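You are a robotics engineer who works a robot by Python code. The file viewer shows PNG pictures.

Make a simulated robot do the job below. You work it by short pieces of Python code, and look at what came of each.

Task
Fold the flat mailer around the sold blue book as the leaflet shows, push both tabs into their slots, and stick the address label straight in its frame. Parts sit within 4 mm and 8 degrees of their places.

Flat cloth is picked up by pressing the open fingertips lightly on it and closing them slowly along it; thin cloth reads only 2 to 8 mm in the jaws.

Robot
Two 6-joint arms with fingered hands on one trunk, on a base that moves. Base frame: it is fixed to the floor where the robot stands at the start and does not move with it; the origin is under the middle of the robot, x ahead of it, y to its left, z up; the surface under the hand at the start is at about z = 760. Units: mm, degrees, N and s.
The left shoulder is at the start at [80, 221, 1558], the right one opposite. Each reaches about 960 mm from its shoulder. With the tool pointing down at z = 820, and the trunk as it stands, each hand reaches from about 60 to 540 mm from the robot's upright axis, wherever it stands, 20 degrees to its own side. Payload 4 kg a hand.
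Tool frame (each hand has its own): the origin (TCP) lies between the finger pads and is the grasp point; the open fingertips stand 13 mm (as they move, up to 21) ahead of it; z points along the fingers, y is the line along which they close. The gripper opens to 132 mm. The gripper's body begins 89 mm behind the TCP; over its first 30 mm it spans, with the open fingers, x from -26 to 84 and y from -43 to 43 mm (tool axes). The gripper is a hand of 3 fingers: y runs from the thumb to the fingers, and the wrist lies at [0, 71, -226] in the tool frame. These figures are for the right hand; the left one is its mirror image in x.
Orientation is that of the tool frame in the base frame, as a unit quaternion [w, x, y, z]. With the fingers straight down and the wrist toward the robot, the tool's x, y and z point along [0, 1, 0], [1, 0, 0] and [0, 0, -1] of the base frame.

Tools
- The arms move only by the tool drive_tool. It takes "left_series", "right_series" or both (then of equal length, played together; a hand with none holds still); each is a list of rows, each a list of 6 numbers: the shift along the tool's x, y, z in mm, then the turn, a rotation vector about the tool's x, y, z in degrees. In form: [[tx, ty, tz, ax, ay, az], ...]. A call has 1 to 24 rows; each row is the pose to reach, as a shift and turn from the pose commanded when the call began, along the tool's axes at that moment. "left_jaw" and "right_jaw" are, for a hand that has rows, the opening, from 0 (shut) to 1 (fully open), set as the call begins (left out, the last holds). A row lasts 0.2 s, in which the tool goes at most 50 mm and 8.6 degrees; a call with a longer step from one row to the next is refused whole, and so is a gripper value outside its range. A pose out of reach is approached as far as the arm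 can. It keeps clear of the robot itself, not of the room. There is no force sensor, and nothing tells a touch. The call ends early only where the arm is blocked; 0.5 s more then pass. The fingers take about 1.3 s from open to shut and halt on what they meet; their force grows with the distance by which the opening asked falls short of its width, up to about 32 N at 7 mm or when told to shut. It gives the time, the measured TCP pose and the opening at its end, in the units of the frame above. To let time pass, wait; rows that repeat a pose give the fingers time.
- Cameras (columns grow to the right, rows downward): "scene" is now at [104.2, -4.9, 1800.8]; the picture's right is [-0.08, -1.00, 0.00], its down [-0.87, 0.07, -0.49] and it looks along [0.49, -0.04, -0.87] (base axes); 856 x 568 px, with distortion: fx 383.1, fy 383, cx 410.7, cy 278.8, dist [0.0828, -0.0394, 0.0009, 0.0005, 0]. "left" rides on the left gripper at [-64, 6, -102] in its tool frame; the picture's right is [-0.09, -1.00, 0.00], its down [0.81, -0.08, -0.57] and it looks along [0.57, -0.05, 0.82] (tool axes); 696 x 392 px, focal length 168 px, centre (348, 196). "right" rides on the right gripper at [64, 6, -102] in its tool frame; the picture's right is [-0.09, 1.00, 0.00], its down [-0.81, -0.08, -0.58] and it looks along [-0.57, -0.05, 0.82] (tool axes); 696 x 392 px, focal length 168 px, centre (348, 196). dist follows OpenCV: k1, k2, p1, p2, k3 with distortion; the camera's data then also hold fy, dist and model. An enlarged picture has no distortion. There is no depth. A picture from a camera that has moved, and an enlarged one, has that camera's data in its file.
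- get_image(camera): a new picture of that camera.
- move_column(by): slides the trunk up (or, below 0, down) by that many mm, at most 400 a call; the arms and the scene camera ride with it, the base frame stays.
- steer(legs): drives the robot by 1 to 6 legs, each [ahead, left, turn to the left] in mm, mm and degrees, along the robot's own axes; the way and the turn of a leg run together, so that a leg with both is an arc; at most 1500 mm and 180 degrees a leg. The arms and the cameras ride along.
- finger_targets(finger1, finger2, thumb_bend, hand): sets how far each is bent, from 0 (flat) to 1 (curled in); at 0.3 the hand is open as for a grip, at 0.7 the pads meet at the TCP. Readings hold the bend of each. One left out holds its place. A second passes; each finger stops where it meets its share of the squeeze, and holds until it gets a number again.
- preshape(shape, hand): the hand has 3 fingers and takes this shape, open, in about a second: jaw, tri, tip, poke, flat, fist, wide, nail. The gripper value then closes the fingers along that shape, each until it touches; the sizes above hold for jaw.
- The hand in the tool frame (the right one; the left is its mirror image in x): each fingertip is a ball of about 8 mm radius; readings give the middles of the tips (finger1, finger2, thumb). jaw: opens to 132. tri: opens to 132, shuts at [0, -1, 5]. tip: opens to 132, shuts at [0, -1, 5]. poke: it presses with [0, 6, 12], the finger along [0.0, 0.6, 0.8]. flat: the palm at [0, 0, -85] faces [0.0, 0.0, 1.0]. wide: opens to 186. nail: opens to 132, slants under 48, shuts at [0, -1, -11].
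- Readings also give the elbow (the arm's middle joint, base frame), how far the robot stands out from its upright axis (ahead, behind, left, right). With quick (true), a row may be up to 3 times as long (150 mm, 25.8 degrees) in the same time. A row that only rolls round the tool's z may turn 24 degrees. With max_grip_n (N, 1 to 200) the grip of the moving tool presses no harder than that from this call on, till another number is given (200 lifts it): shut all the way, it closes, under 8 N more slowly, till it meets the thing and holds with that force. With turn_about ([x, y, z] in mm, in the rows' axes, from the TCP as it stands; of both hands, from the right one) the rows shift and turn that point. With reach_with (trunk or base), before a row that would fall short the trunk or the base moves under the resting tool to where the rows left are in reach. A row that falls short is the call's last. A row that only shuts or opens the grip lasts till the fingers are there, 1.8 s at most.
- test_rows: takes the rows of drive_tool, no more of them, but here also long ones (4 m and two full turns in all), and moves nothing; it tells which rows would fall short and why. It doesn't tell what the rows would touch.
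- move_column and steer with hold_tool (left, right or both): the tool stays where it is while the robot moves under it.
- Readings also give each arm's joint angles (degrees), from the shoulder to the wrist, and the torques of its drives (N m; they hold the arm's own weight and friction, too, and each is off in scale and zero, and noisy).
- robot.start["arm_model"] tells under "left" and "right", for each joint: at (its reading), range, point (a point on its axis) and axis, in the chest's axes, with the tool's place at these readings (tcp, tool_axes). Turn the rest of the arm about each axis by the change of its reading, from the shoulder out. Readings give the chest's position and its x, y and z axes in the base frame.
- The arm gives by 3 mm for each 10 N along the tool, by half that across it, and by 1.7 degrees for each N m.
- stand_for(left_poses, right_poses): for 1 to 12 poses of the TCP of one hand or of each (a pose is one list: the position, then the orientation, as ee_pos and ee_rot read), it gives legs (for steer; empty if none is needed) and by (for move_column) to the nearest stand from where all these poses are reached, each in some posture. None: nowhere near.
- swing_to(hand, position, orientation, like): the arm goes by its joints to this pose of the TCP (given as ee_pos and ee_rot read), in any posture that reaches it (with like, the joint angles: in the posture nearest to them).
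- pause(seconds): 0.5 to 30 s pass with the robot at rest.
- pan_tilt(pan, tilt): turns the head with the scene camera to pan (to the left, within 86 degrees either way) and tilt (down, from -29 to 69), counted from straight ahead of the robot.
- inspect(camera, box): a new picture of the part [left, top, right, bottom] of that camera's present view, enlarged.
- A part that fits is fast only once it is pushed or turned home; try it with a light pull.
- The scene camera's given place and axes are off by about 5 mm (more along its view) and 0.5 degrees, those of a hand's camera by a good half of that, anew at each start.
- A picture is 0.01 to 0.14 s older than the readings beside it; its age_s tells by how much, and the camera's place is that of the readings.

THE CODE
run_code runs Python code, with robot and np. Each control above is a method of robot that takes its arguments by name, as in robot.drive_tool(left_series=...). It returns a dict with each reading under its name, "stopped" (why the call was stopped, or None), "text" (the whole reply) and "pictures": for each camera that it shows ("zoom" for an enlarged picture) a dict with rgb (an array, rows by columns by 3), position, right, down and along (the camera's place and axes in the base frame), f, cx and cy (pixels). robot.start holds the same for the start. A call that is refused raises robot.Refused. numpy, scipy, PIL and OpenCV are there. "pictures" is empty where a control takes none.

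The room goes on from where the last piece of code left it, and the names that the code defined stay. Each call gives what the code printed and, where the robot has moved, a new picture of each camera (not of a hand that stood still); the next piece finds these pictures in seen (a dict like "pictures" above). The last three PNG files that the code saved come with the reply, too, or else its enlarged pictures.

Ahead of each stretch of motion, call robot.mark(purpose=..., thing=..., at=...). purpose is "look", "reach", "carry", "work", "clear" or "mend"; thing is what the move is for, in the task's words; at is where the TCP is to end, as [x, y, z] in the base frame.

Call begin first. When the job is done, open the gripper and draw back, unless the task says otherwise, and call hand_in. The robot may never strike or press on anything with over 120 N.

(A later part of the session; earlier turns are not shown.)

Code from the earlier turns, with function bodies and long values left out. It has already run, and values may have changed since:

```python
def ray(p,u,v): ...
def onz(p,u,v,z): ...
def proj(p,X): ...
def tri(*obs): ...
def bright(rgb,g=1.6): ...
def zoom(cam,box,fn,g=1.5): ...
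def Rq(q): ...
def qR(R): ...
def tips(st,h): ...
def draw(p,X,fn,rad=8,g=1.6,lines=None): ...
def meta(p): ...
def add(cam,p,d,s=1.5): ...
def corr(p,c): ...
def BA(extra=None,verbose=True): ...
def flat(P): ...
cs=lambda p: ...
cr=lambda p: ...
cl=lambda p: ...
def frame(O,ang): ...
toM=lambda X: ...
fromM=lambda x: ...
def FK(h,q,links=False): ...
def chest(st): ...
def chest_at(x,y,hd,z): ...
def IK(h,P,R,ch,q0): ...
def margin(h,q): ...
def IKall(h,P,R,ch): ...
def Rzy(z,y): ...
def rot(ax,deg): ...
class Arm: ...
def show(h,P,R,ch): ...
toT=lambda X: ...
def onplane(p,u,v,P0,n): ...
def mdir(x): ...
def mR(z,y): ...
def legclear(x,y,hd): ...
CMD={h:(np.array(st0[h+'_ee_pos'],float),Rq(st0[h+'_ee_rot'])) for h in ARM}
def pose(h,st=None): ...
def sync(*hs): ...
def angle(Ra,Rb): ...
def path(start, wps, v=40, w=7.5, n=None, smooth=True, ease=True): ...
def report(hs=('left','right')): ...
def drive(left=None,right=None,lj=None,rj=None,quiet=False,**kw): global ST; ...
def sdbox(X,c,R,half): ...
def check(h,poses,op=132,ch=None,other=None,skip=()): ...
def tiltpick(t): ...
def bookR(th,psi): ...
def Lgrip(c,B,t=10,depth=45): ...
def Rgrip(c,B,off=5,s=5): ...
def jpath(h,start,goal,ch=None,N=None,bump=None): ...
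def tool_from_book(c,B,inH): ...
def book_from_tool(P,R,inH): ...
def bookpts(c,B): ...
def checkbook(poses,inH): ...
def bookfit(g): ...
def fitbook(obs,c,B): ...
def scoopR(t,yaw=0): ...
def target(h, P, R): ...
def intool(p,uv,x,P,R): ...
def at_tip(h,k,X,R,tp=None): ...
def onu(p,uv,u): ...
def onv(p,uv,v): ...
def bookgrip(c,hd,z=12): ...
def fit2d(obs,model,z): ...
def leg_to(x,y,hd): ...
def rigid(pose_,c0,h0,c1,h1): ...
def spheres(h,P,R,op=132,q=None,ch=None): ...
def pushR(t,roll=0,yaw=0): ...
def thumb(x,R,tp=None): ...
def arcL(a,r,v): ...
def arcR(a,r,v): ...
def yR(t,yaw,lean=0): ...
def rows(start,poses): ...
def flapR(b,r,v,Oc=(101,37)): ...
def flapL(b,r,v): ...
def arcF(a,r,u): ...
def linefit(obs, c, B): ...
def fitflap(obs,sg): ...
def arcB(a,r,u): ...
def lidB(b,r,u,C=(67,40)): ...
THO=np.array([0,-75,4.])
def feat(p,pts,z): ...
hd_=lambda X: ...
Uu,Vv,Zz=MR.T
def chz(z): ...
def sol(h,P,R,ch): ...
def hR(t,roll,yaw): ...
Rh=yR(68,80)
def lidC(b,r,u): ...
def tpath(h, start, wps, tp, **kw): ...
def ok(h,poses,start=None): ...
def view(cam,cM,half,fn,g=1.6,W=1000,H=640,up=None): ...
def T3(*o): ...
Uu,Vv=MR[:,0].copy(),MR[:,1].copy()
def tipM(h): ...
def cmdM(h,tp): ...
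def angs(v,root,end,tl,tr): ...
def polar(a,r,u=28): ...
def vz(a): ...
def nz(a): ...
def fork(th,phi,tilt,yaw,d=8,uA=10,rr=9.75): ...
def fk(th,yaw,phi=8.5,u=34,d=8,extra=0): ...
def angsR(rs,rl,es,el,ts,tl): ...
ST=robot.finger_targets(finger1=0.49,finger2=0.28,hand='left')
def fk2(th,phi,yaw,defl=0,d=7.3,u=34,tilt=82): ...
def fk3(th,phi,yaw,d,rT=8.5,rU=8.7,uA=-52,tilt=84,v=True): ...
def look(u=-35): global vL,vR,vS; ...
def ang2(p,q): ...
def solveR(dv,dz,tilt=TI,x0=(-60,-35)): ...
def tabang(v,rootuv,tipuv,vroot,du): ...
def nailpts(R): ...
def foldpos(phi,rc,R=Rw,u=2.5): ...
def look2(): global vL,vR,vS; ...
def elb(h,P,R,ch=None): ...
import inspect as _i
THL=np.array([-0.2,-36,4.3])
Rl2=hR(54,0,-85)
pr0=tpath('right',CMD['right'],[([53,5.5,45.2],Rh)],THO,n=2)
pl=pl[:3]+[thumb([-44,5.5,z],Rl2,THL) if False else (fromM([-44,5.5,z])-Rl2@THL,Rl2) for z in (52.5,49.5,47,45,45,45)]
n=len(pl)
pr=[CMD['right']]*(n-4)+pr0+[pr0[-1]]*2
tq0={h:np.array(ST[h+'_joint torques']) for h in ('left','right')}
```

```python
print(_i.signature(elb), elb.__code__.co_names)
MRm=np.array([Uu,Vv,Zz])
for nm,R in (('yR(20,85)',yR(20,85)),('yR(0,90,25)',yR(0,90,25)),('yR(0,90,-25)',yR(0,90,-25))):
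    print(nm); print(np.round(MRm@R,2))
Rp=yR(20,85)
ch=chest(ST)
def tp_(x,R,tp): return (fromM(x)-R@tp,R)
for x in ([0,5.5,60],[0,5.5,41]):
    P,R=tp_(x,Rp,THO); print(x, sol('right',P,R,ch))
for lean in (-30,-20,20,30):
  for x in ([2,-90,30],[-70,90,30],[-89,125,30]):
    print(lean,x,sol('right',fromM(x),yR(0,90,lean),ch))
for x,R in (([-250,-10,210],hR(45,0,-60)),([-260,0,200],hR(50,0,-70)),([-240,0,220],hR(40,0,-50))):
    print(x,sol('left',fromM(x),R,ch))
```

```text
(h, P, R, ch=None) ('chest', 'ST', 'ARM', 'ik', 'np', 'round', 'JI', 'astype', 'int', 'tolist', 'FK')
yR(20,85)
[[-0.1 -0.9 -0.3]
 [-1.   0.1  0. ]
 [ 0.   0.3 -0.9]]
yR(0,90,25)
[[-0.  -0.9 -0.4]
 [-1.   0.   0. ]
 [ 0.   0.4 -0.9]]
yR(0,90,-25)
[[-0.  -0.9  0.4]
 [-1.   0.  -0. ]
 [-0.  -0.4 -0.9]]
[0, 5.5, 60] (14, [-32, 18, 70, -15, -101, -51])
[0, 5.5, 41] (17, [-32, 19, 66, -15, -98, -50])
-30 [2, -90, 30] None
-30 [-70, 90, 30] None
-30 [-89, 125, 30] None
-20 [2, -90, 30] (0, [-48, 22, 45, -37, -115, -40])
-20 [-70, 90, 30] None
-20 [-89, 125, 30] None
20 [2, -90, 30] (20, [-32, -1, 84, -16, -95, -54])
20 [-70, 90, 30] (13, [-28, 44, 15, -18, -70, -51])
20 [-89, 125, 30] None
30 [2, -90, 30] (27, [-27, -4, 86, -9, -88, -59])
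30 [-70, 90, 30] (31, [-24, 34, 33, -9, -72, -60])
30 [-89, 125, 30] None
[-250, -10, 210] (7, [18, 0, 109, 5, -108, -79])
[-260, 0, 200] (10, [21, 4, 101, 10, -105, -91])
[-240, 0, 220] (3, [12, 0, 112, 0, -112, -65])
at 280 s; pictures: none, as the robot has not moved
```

```python
from scipy.spatial.transform import Rotation as _Ro
def uR(a,R): return _Ro.from_rotvec(np.radians(a)*np.array(Uu)).as_matrix()@R
for t in (20,28):
  for a in (0,15,25):
    R=uR(a,yR(t,85)); P,R=tp_([0,5.5,50],R,THO); print('press',t,a,sol('right',P,R,ch))
for a in (20,30,40,50):
  for x in ([2,-95,60],[2,-90,30],[-35,0,30],[-70,95,30],[-89,125,30]):
    print(a,x,sol('right',fromM(x),uR(a,yR(0,90)),ch))
for x,R in (([-230,10,170],hR(55,0,-70)),([-240,20,170],hR(60,0,-75)),([-240,30,180],hR(55,0,-60)),([-260,20,170],hR(60,0,-60))):
    print(x,sol('left',fromM(x),R,ch), elb('left',fromM(x),R), check('left',[(fromM(x),R)],132))
```

```text
press 20 0 (16, [-32, 18, 68, -15, -99, -50])
press 20 15 (23, [-38, 9, 79, -23, -92, -42])
press 20 25 (29, [-42, 4, 83, -30, -86, -34])
press 28 0 (19, [-29, 14, 75, -10, -96, -54])
press 28 15 (28, [-34, 5, 85, -18, -87, -46])
press 28 25 (36, [-38, 0, 89, -25, -79, -39])
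20 [2, -95, 60] (8, [-50, -1, 85, -38, -107, -33])
20 [2, -90, 30] (13, [-50, 1, 78, -38, -102, -30])
20 [-35, 0, 30] (20, [-44, 16, 59, -39, -95, -32])
20 [-70, 95, 30] None
20 [-89, 125, 30] None
30 [2, -95, 60] (11, [-55, -4, 85, -43, -104, -23])
30 [2, -90, 30] (15, [-54, -2, 78, -43, -100, -20])
30 [-35, 0, 30] (23, [-47, 12, 61, -45, -92, -23])
30 [-70, 95, 30] (15, [-42, 39, 17, -48, -77, -13])
30 [-89, 125, 30] None
40 [2, -95, 60] (13, [-60, -5, 83, -48, -102, -12])
40 [2, -90, 30] (17, [-59, -3, 75, -48, -98, -9])
40 [-35, 0, 30] (25, [-50, 11, 59, -51, -90, -12])
40 [-70, 95, 30] (15, [-44, 36, 17, -55, -76, -2])
40 [-89, 125, 30] None
50 [2, -95, 60] (13, [-64, -5, 78, -54, -102, -1])
50 [2, -90, 30] (17, [-63, -3, 70, -53, -98, 3])
50 [-35, 0, 30] (26, [-54, 10, 54, -57, -89, 1])
50 [-70, 95, 30] None
50 [-89, 125, 30] None
left 1 rows; margin (17, 0, [19, 3, 94, 15, -98, -90]) jump 0 end [19, 3, 94, 15, -98, -90] {'disp': (59, 0, 11)}
[-230, 10, 170] (17, [19, 3, 94, 15, -98, -90]) ([19, 3, 94, 15, -98, -90], [132.0, 240.0, -371.0]) None
left 1 rows; margin (17, 0, [22, 8, 87, 20, -98, -97]) jump 0 end [22, 8, 87, 20, -98, -97] {'disp': (50, 0, 11)}
[-240, 20, 170] (17, [22, 8, 87, 20, -98, -97]) ([22, 8, 87, 20, -98, -97], [157.0, 253.0, -366.0]) None
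left 1 rows; margin (18, 0, [19, 3, 97, 15, -97, -80]) jump 0 end [19, 3, 97, 15, -97, -80] {'disp': (62, 0, 11)}
[-240, 30, 180] (18, [19, 3, 97, 15, -97, -80]) ([19, 3, 97, 15, -97, -80], [130.0, 239.0, -372.0]) None
left 1 rows; margin (20, 0, [25, 3, 93, 20, -95, -86]) jump 0 end [25, 3, 93, 20, -95, -86] {'disp': (40, 0, 11)}
[-260, 20, 170] (20, [25, 3, 93, 20, -95, -86]) ([25, 3, 93, 20, -95, -86], [125.0, 243.0, -372.0]) None
at 280 s; pictures: none, as the robot has not moved
```

```python
Rp=uR(20,yR(20,85))
pl1=[tp_([-44,5.5,z],Rl2,THL) for z in (43,41.8,41.8)]
Rrest=hR(58,0,-72)
pl2=path(pl1[-1],[tp_([-46,5.5,62],Rl2,THL)+(16,),(fromM([-110,12,125]),hR(56,0,-80)),(fromM([-215,18,160]),Rrest)],v=40)
pr2=tpath('right',CMD['right'],[([53,5.5,62],Rh,14),([0,5.5,62],Rp)],THO,v=30,w=7.5)
pr2=[CMD['right']]*1+pr2
n=max(len(pl2),len(pr2))
pl2=pl2+[pl2[-1]]*(n-len(pl2)); pr2=pr2+[pr2[-1]]*(n-len(pr2))
PL=pl1+pl2; PR=[CMD['right']]*3+pr2
print(len(PL),ok('left',PL),ok('right',PR))
check('left',PL[4:],56,other=(PR[4:],132))
check('right',PR[6:],132,other=(PL[6:],56))
for (a,A),(b,B) in zip(PL,PR): print(np.round(toM(a+A@THL)),np.round(toM(b+B@THO)),np.round(toM(b+B@np.array([0,74,5]))))
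```

```text
13 True True
left 9 rows; margin (19, 6, [18, 5, 90, 18, -96, -91]) jump 6 end [18, 5, 90, 18, -96, -91] {'table': (54, 0, 10), 'book': (14, 0, 10), 'hand': (27, 0, (7, 0))}
right 7 rows; margin (24, 6, [-39, 6, 84, -27, -91, -39]) jump 9 end [-39, 6, 84, -27, -91, -39] {'table': (52, 6, 10), 'book': (12, 6, 10), 'hand': (42, 0, (0, 5))}
[-44.   6.  43.] [53.  6. 45.] [ -3.  12. 183.]
[-44.   6.  42.] [53.  6. 45.] [ -3.  12. 183.]
[-44.   6.  42.] [53.  6. 45.] [ -3.  12. 183.]
[-44.   5.  50.] [53.  6. 45.] [ -3.  12. 183.]
[-47.   5.  64.] [53.  6. 55.] [ -3.  12. 193.]
[-72.   6.  77.] [53.  6. 62.] [ -9.  10. 197.]
[-114.    8.   89.] [51.  6. 62.] [-27.   7. 189.]
[-148.   10.  100.] [46.  6. 62.] [-47.   4. 179.]
[-181.   11.  112.] [39.  6. 62.] [-67.   2. 166.]
[-215.   12.  123.] [30.  5. 62.] [-88.   0. 153.]
[-230.   13.  127.] [19.  5. 62.] [-109.   -0.  137.]
[-230.   13.  127.] [ 6.  6. 62.] [-130.   -0.  121.]
[-230.   13.  127.] [-0.  6. 62.] [-140.   -0.  113.]
at 280 s; pictures: scene
```

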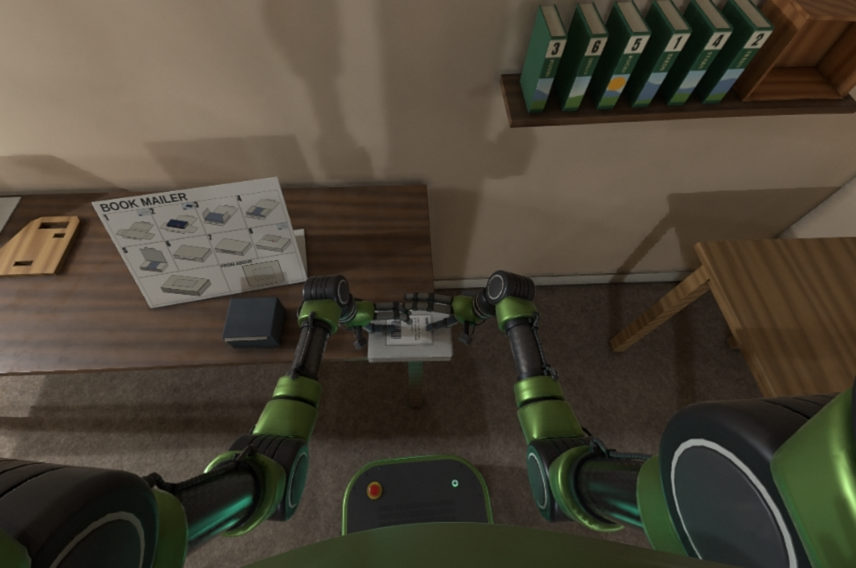

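```python
if ok('left',PL) is True and ok('right',PR) is True:
    robot.mark(purpose='work',thing='address label',at=[float(x) for x in pl1[-1][0]])
    drive(left=pl1[:2]+[pl1[-1]])
    print(ST['left_joint torques'],tipM('left'))
    robot.mark(purpose='reach',thing='address label',at=[float(x) for x in pr2[-1][0]])
    drive(left=pl2,right=pr2)
    vS=view('scene',[0,5,45],130,'s.png')
    vL=view('left',[-20,5,45],110,'l.png')
    vR=view('right',[0,5,45],100,'r.png')
    print(tipM('right'), ST['right_fingertips'], ST['right_joint torques'])
    tq0=np.array(ST['right_joint torques'])
```

```text
left M [-24.9   7.8  77.9] err(M) [1.5 0.5 4.4] ang 0.3 w 53.2 q [-10, 6, 77, 14, -80, -80]
t 280.9 stopped None chest [-112.3, -23.6, 1479.1]
[0.63, 5.79, 0.33, 4.96, -0.93, 0.66, 0.33] [-41.7   7.1  47.6]
left M [-212.2   17.5  158. ] err(M) [ 2.8 -0.5 -2. ] ang 0.2 w 56.0 q [18, 3, 92, 18, -95, -91]
right M [-69.    1.1  92.9] err(M) [-0.2 -0.   1.2] ang 0.3 w 132.2 q [-40, 5, 86, -27, -92, -39]
t 284.2 stopped None chest [-109.6, -23.8, 1478.5]
[ 1.6  5.  63.7] [[11.6, 74.0, 5.0], [-12.3, 74.0, 5.3], [0.4, -76.5, 2.7]] [0.02, 11.28, 0.24, 8.44, -0.37, 0.17, -0.05]
at 284 s; pictures: scene, right, left, s.png, l.png, r.png
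```

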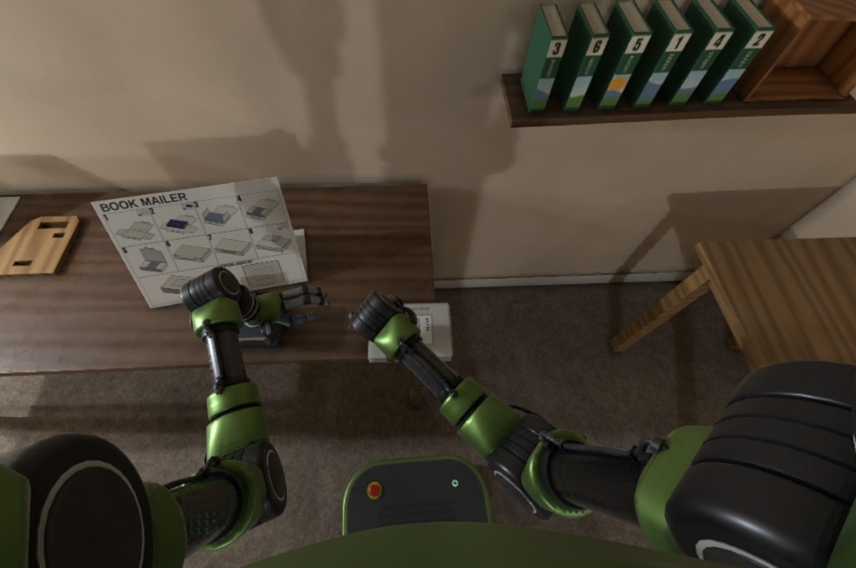

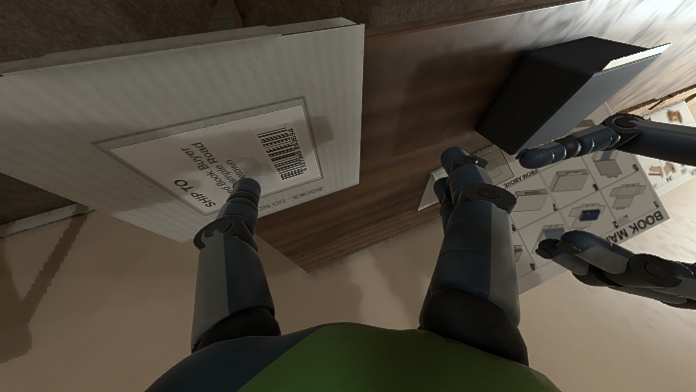

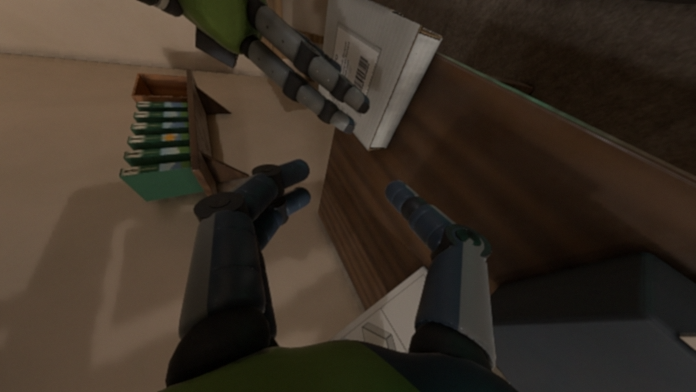

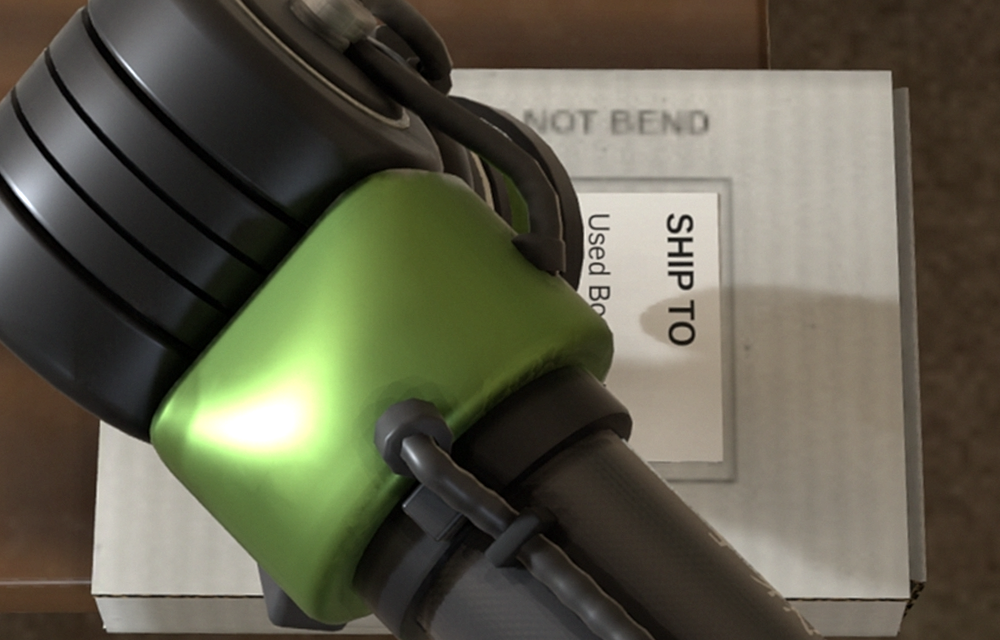

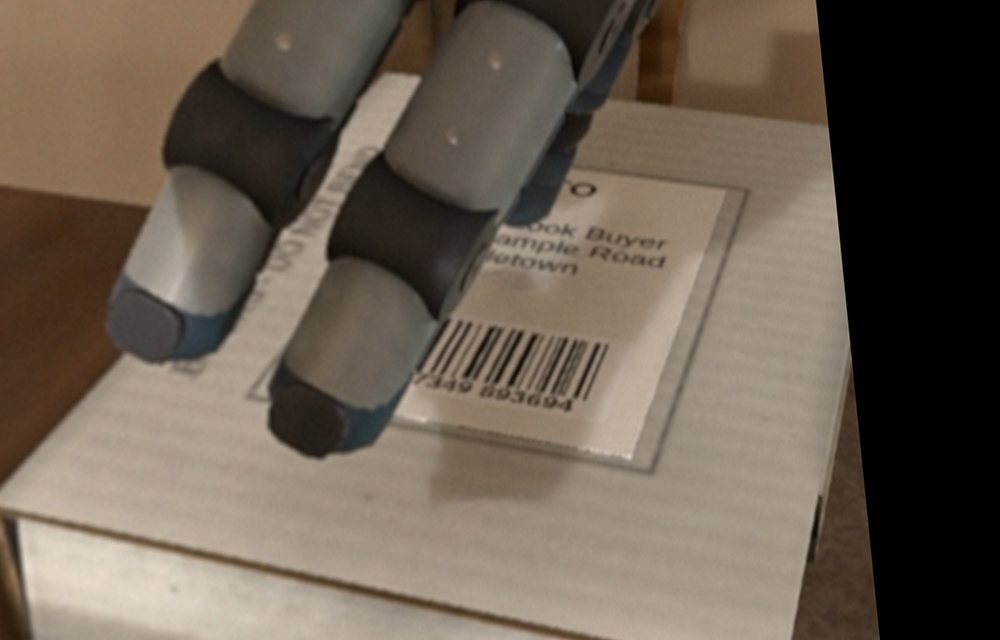

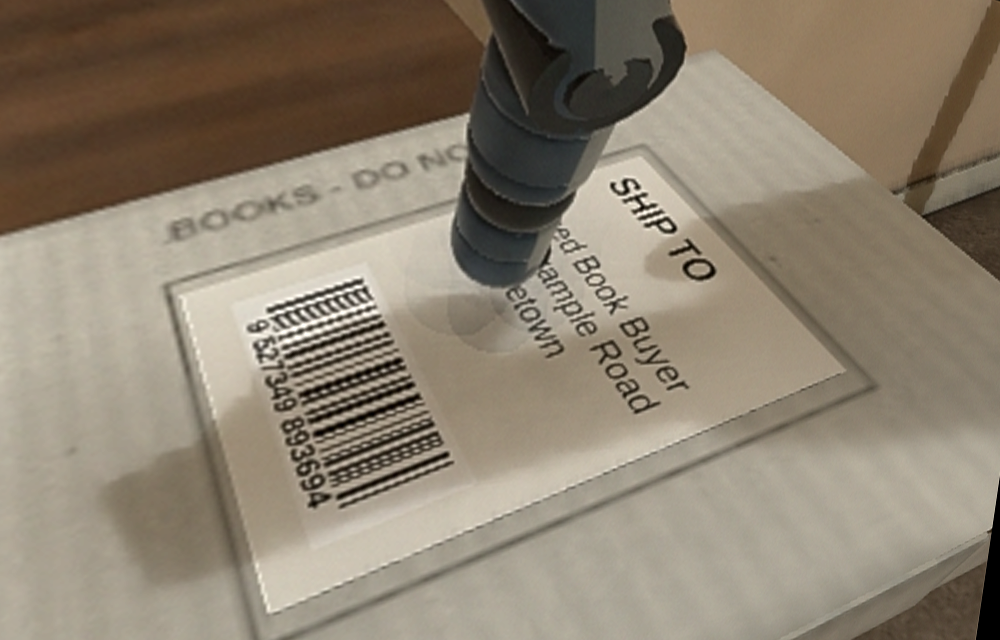

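```python
pr=[tp_([0,5.5,z],Rp,THO) for z in (55,49.5,46,43,40.5,40.5,40.5,40.5)]
if ok('right',pr) is True:
    robot.mark(purpose='work',thing='address label',at=[float(x) for x in pr[-1][0]])
    drive(right=pr)
    vS=view('scene',[60,5,40],70,'s.png')
    vL=view('left',[-20,5,45],110,'l.png')
    vR=view('right',[0,5,45],100,'r.png')
    print(tipM('right'), ST['right_fingertips'], tq0, ST['right_joint torques'])
```

```text
right M [-68.3   0.9  76.3] err(M) [ 0.5 -0.2  6.1] ang 2.1 w 131.0 q [-41, 7, 81, -28, -90, -37]
t 285.8 stopped None chest [-111.6, -21.9, 1477.5]
[ 1.3  4.8 49.5] [[11.6, 74.0, 5.0], [-12.3, 74.0, 5.3], [0.4, -74.6, 3.6]] [ 0.  11.3  0.2  8.4 -0.4  0.2 -0.1] [1.63, 5.33, 0.68, 3.02, 0.38, 0.1, 0.04]
at 286 s; pictures: scene, right, s.png, l.png, r.png
```

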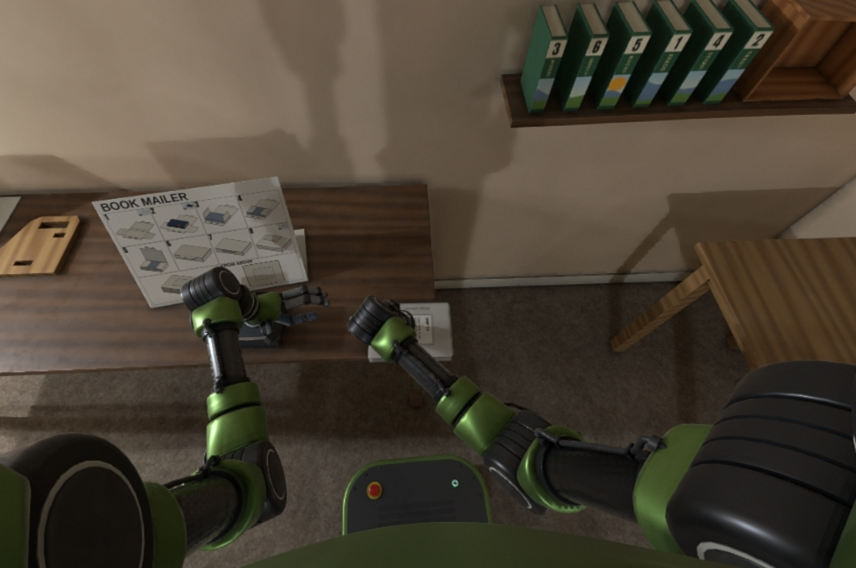

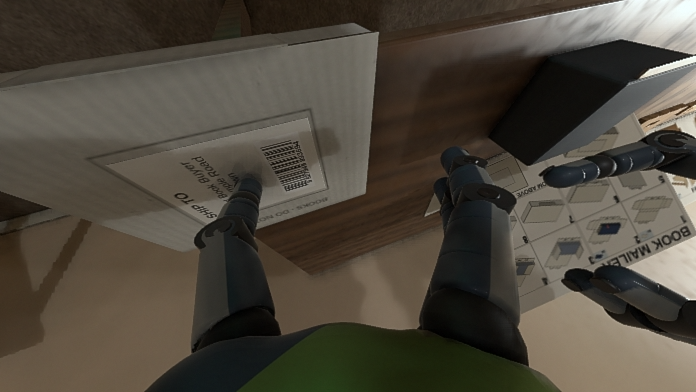

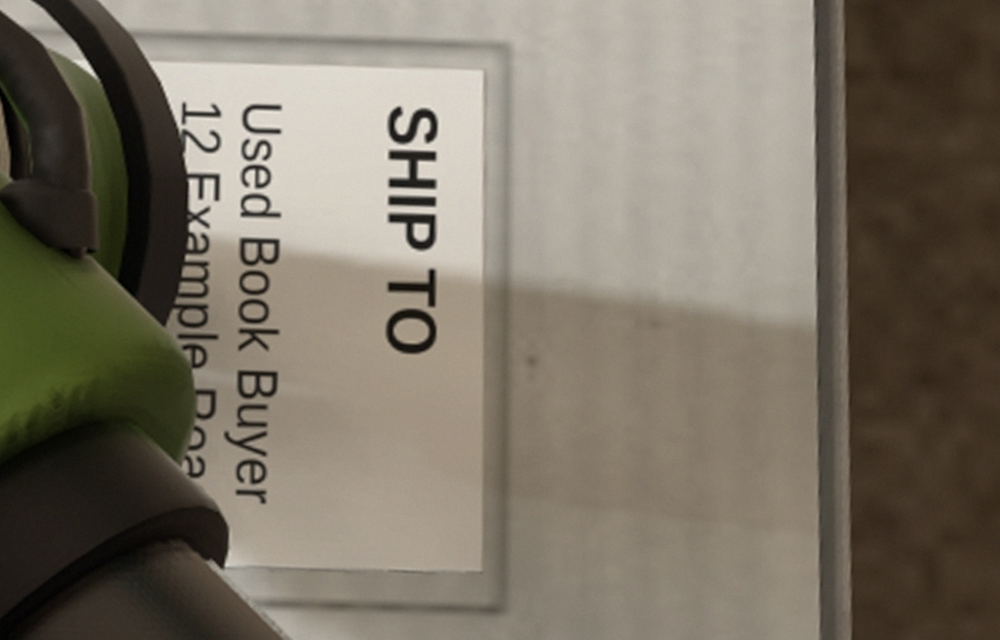

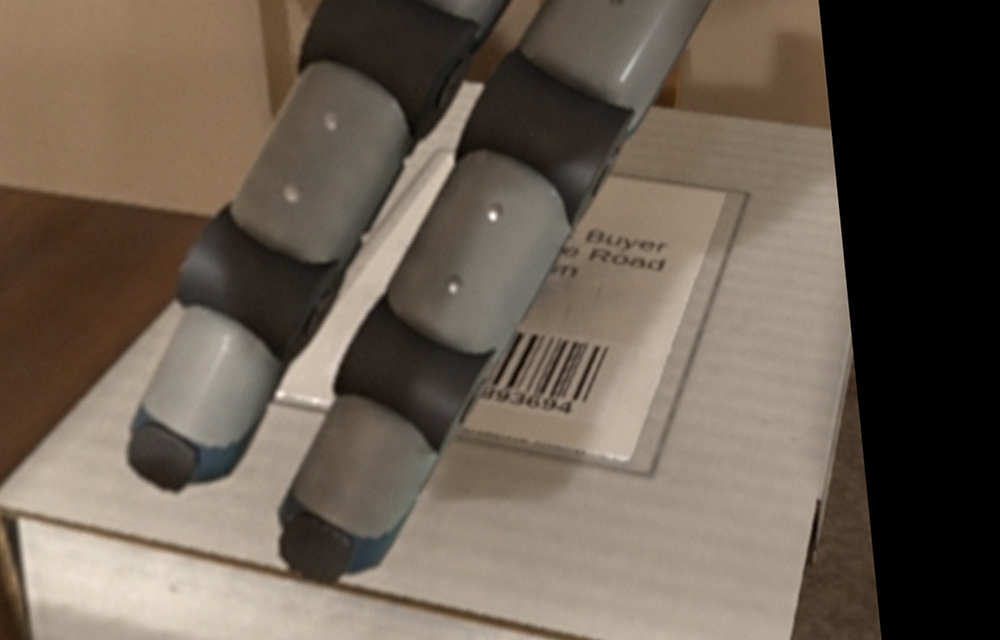

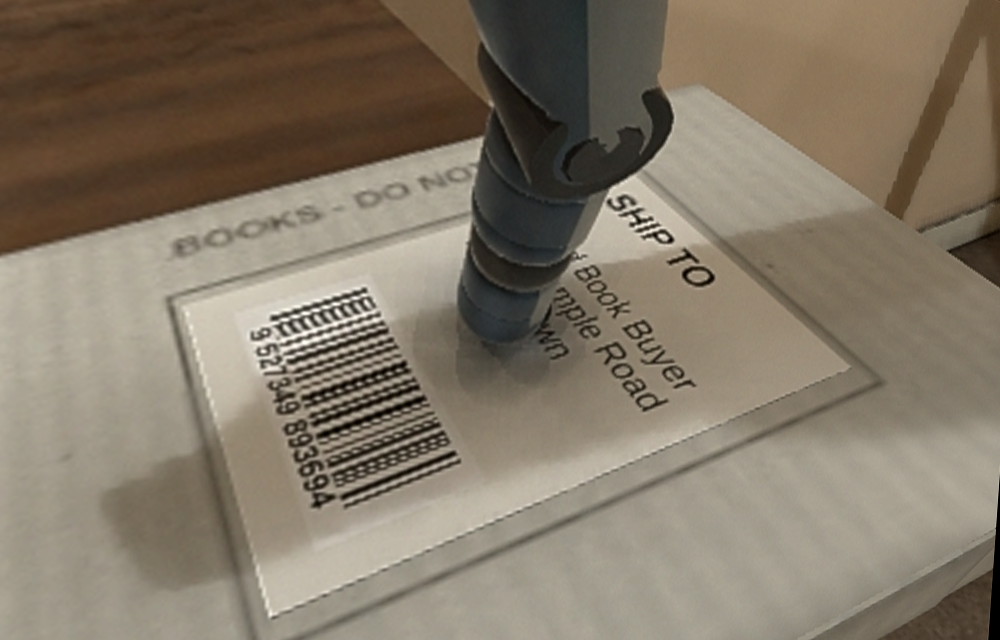

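```python
def corners(tag):
    a=view('scene',[58,45,40],14,tag+'a.png',g=1.3)
    b=view('right',[-56,-33,40],14,tag+'b.png',g=1.6)
    c=view('left',[-56,-33,40],14,tag+'c.png',g=1.6)
    return a,b,c
from PIL import Image as _Im
def strip(tags,fn):
    ims=[[ _Im.open(t+k+'.png').resize((500,320)) for k in 'abc'] for t in tags]
    W=_Im.new('RGB',(1500,320*len(tags)))
    for i,r in enumerate(ims):
        for j,m in enumerate(r): W.paste(m,(500*j,320*i))
    W.save(fn)
c0=corners('c0')
pr=[tp_(x,Rp,THO) for x in ([0,5.5,43],[0,5.5,45.8],[0,4,45.8],[0,2,45.8],[0,0.5,45.8],[0,-0.5,45.8])]
if ok('right',pr) is True:
    robot.mark(purpose='work',thing='address label',at=[float(x) for x in pr[-1][0]])
    drive(right=pr)
    c1=corners('c1')
    vR=view('right',[0,5,45],100,'r.png')
    vS=view('scene',[0,5,45],130,'s.png')
    strip(['c0','c1'],'cmp.png')
    print(tipM('right'), ST['right_fingertips'], tq0, ST['right_joint torques'])
```

```text
right M [-68.3  -3.1  78.8] err(M) [0.5 1.8 3.3] ang 1.2 w 130.9 q [-41, 5, 83, -28, -90, -37]
t 287.6 stopped None chest [-109.7, -23.1, 1477.1]
[ 2.3  2.6 50.1] [[11.6, 74.0, 5.0], [-12.3, 74.0, 5.3], [-0.5, -76.3, 3.8]] [ 0.  11.3  0.2  8.4 -0.4  0.2 -0.1] [-1.44, 7.73, 0.04, 6.35, 0.82, -0.42, 0.04]
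at 288 s; pictures: scene, right, r.png, s.png, cmp.png
```

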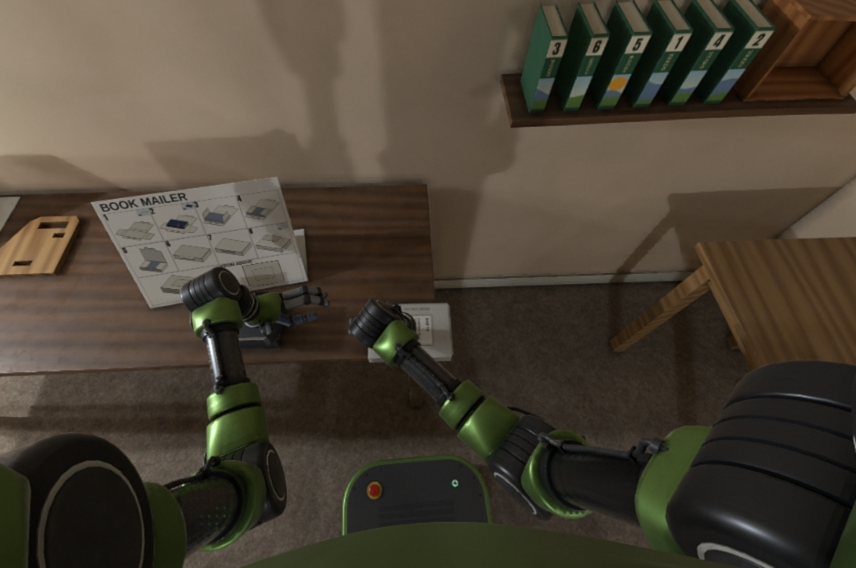

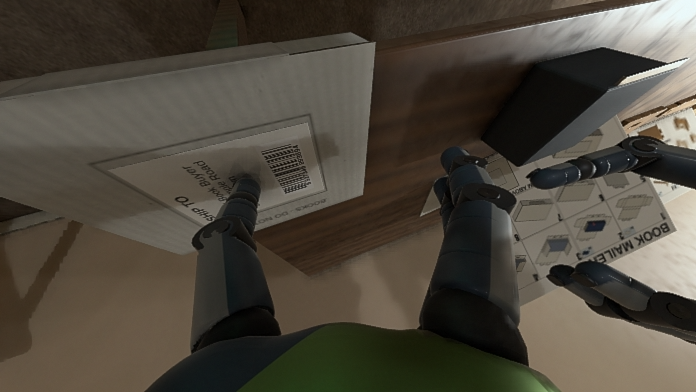

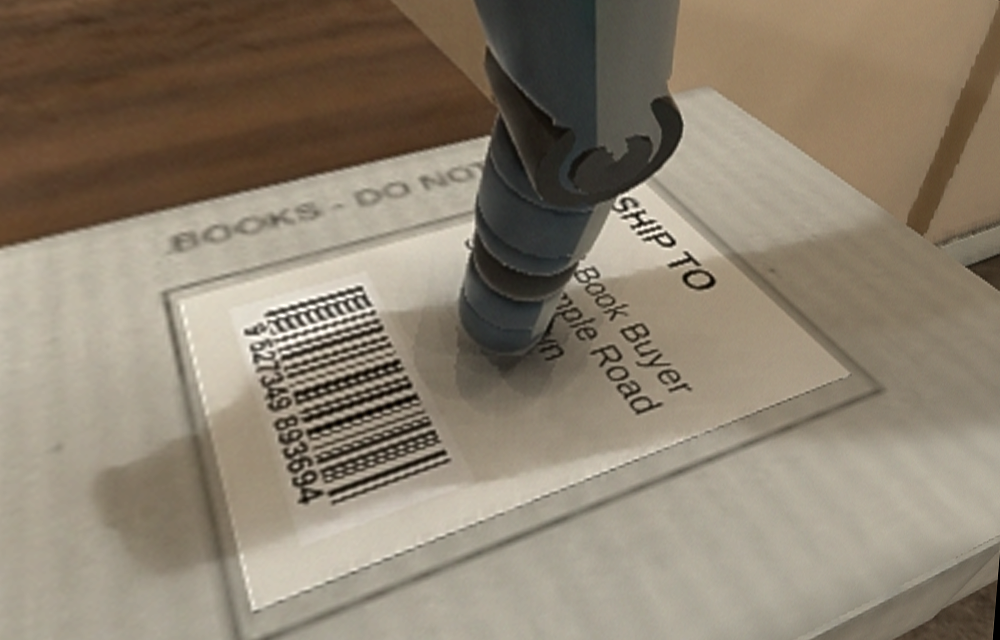

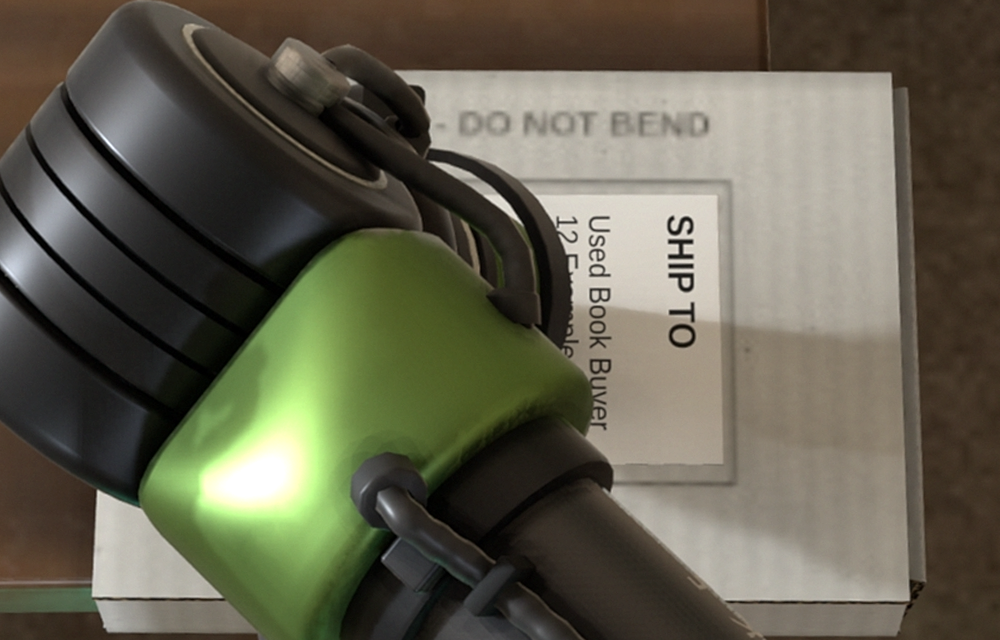

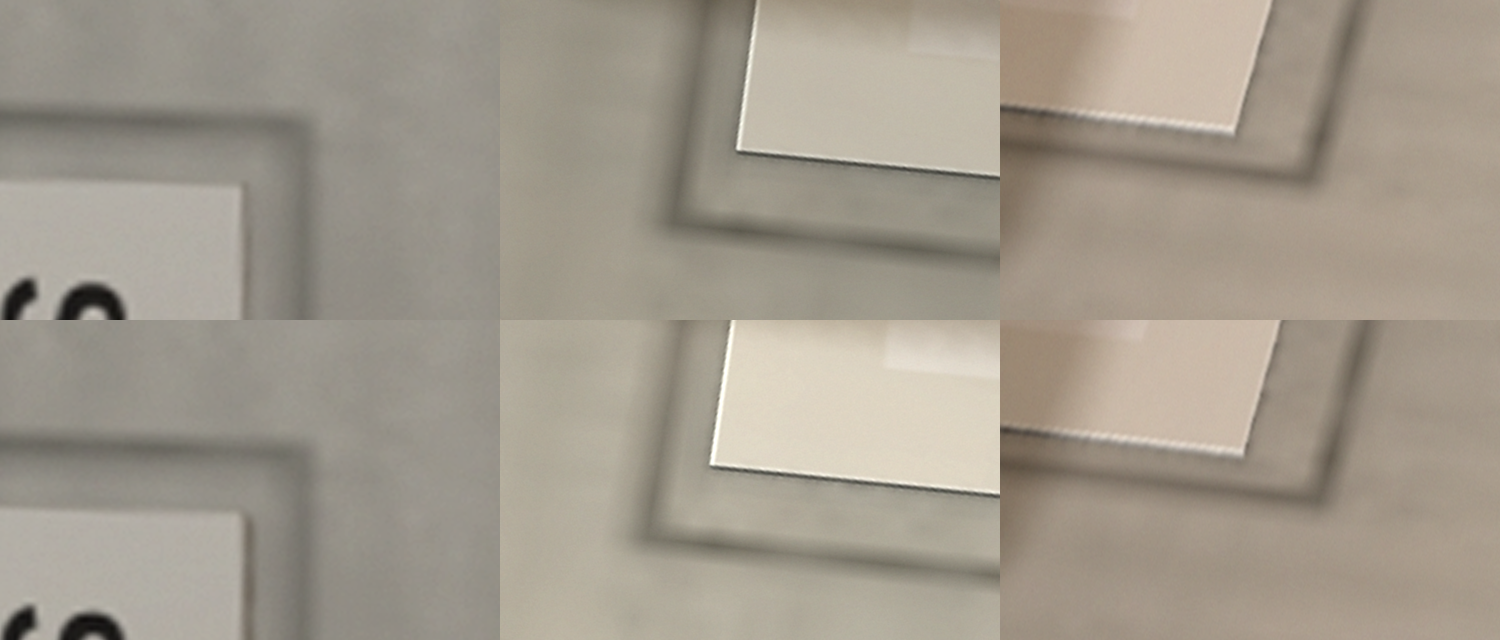

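```python
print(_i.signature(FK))
q=np.array(ST['right_joint angles'],float)
def tipq(q):
    r=FK('right',q,chest(ST)); return r[0]+r[1]@THO
print(toM(tipq(q)))
J=np.array([(tipq(q+np.eye(7)[i]*0.1)-tipq(q-np.eye(7)[i]*0.1))/np.radians(0.2)/1000 for i in range(7)])
Wt=np.array([1,1,1,1.5,3,3,3])
for nm,tq in (('press',[1.63, 5.33, 0.68, 3.02, 0.38, 0.1, 0.04]),('rub',ST['right_joint torques'])):
    d=np.array(tq)-tq0
    F=np.linalg.lstsq(J*Wt[:,None],d*Wt,rcond=None)[0]
    print(nm,np.round(MRm@F,1),np.round(J@F-d,2))
```

```text
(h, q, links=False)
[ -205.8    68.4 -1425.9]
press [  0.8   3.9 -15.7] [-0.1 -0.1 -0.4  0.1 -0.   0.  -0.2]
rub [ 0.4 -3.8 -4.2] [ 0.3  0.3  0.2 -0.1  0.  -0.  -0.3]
at 288 s; pictures: none, as the robot has not moved
```

```python
pr=[tp_(x,Rp,THO) for x in ([0,-2.5,45.8],[0,-5,45.8],[0,-7.5,45.8])]
if ok('right',pr) is True:
    robot.mark(purpose='work',thing='address label',at=[float(x) for x in pr[-1][0]])
    drive(right=pr)
    c2=corners('c2')
    vR=view('right',[0,5,45],100,'r.png')
    vS=view('scene',[0,5,45],130,'s.png')
    strip(['c1','c2'],'cmp.png')
    d=np.array(ST['right_joint torques'])-tq0
    print(tipM('right'), np.round(np.linalg.lstsq(J*Wt[:,None],d*Wt,rcond=None)[0],1))
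```

```text
right M [-69.4 -11.5  76.9] err(M) [-0.5  0.4  1.4] ang 1.5 w 131.5 q [-42, 4, 84, -28, -90, -37]
t 288.6 stopped None chest [-109.9, -23.1, 1477.2]
[ 0.2 -6.1 48.8] [-3.1  0.3 -8.8]
at 289 s; pictures: scene, right, r.png, s.png, cmp.png
```

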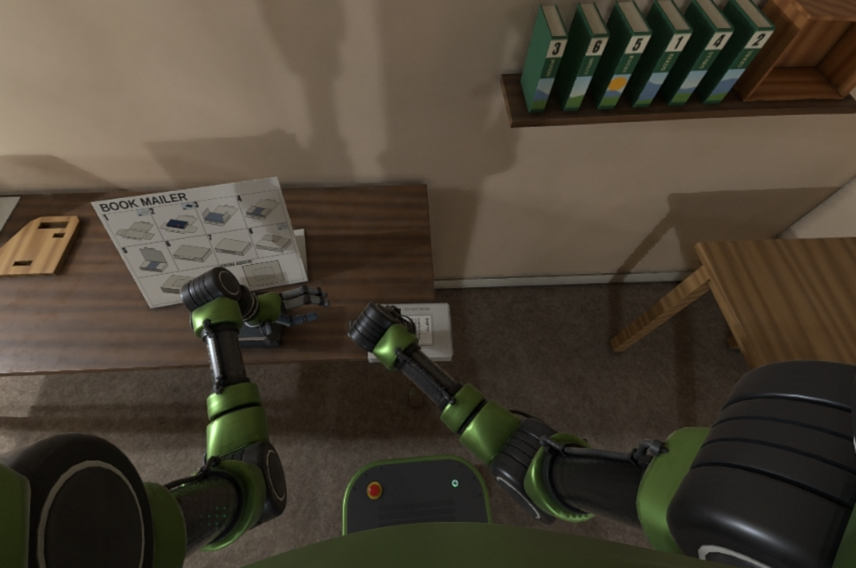

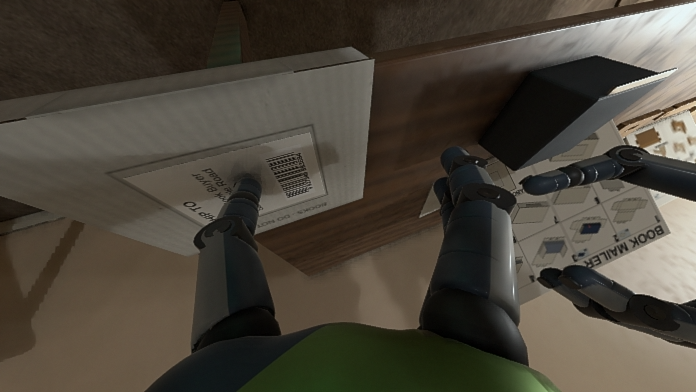

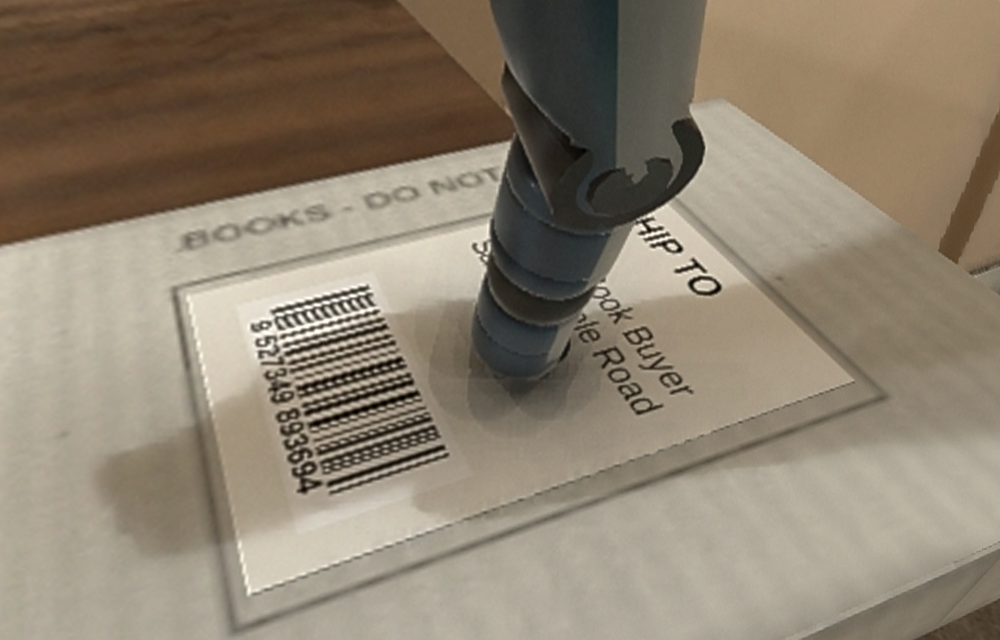

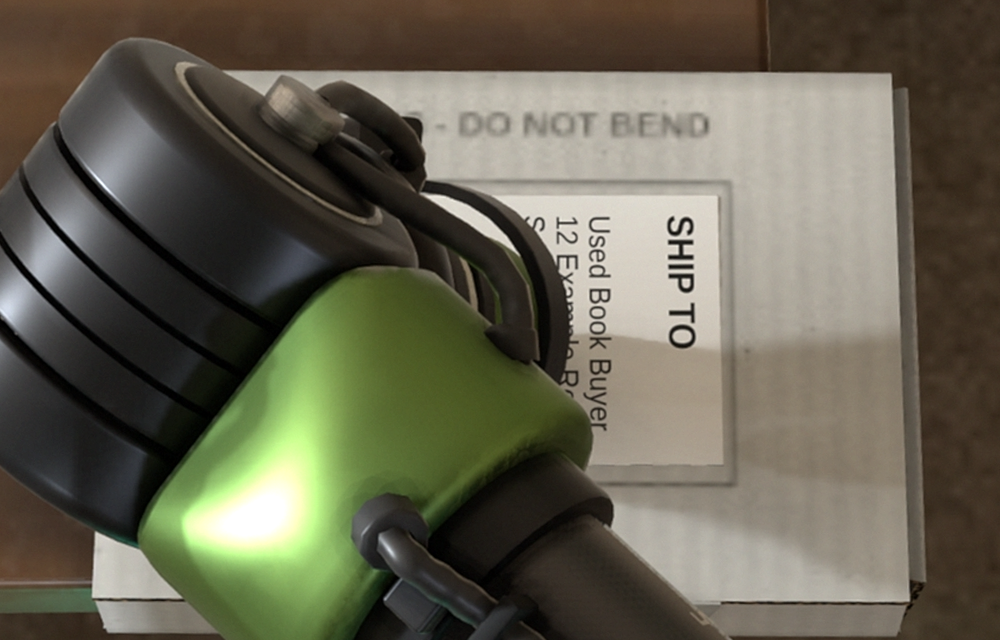

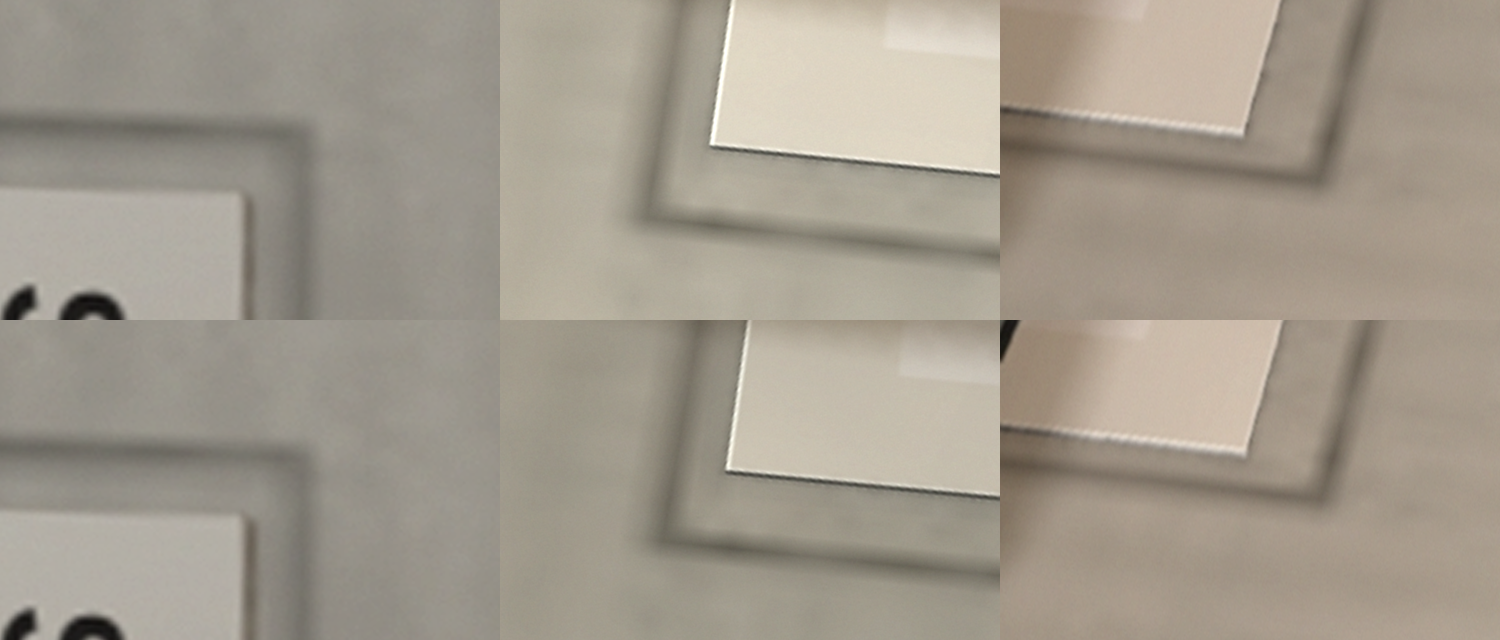

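```python
t=tipM('right')
a=view('right',[t[0],t[1],45],22,'a.png',g=2.0)
b=view('left',[t[0],t[1],45],30,'b.png',g=2.0)
c=view('left',[-104,0,20],90,'c.png',g=2.0)
```

```text
at 289 s; pictures: a.png, b.png, c.png
```

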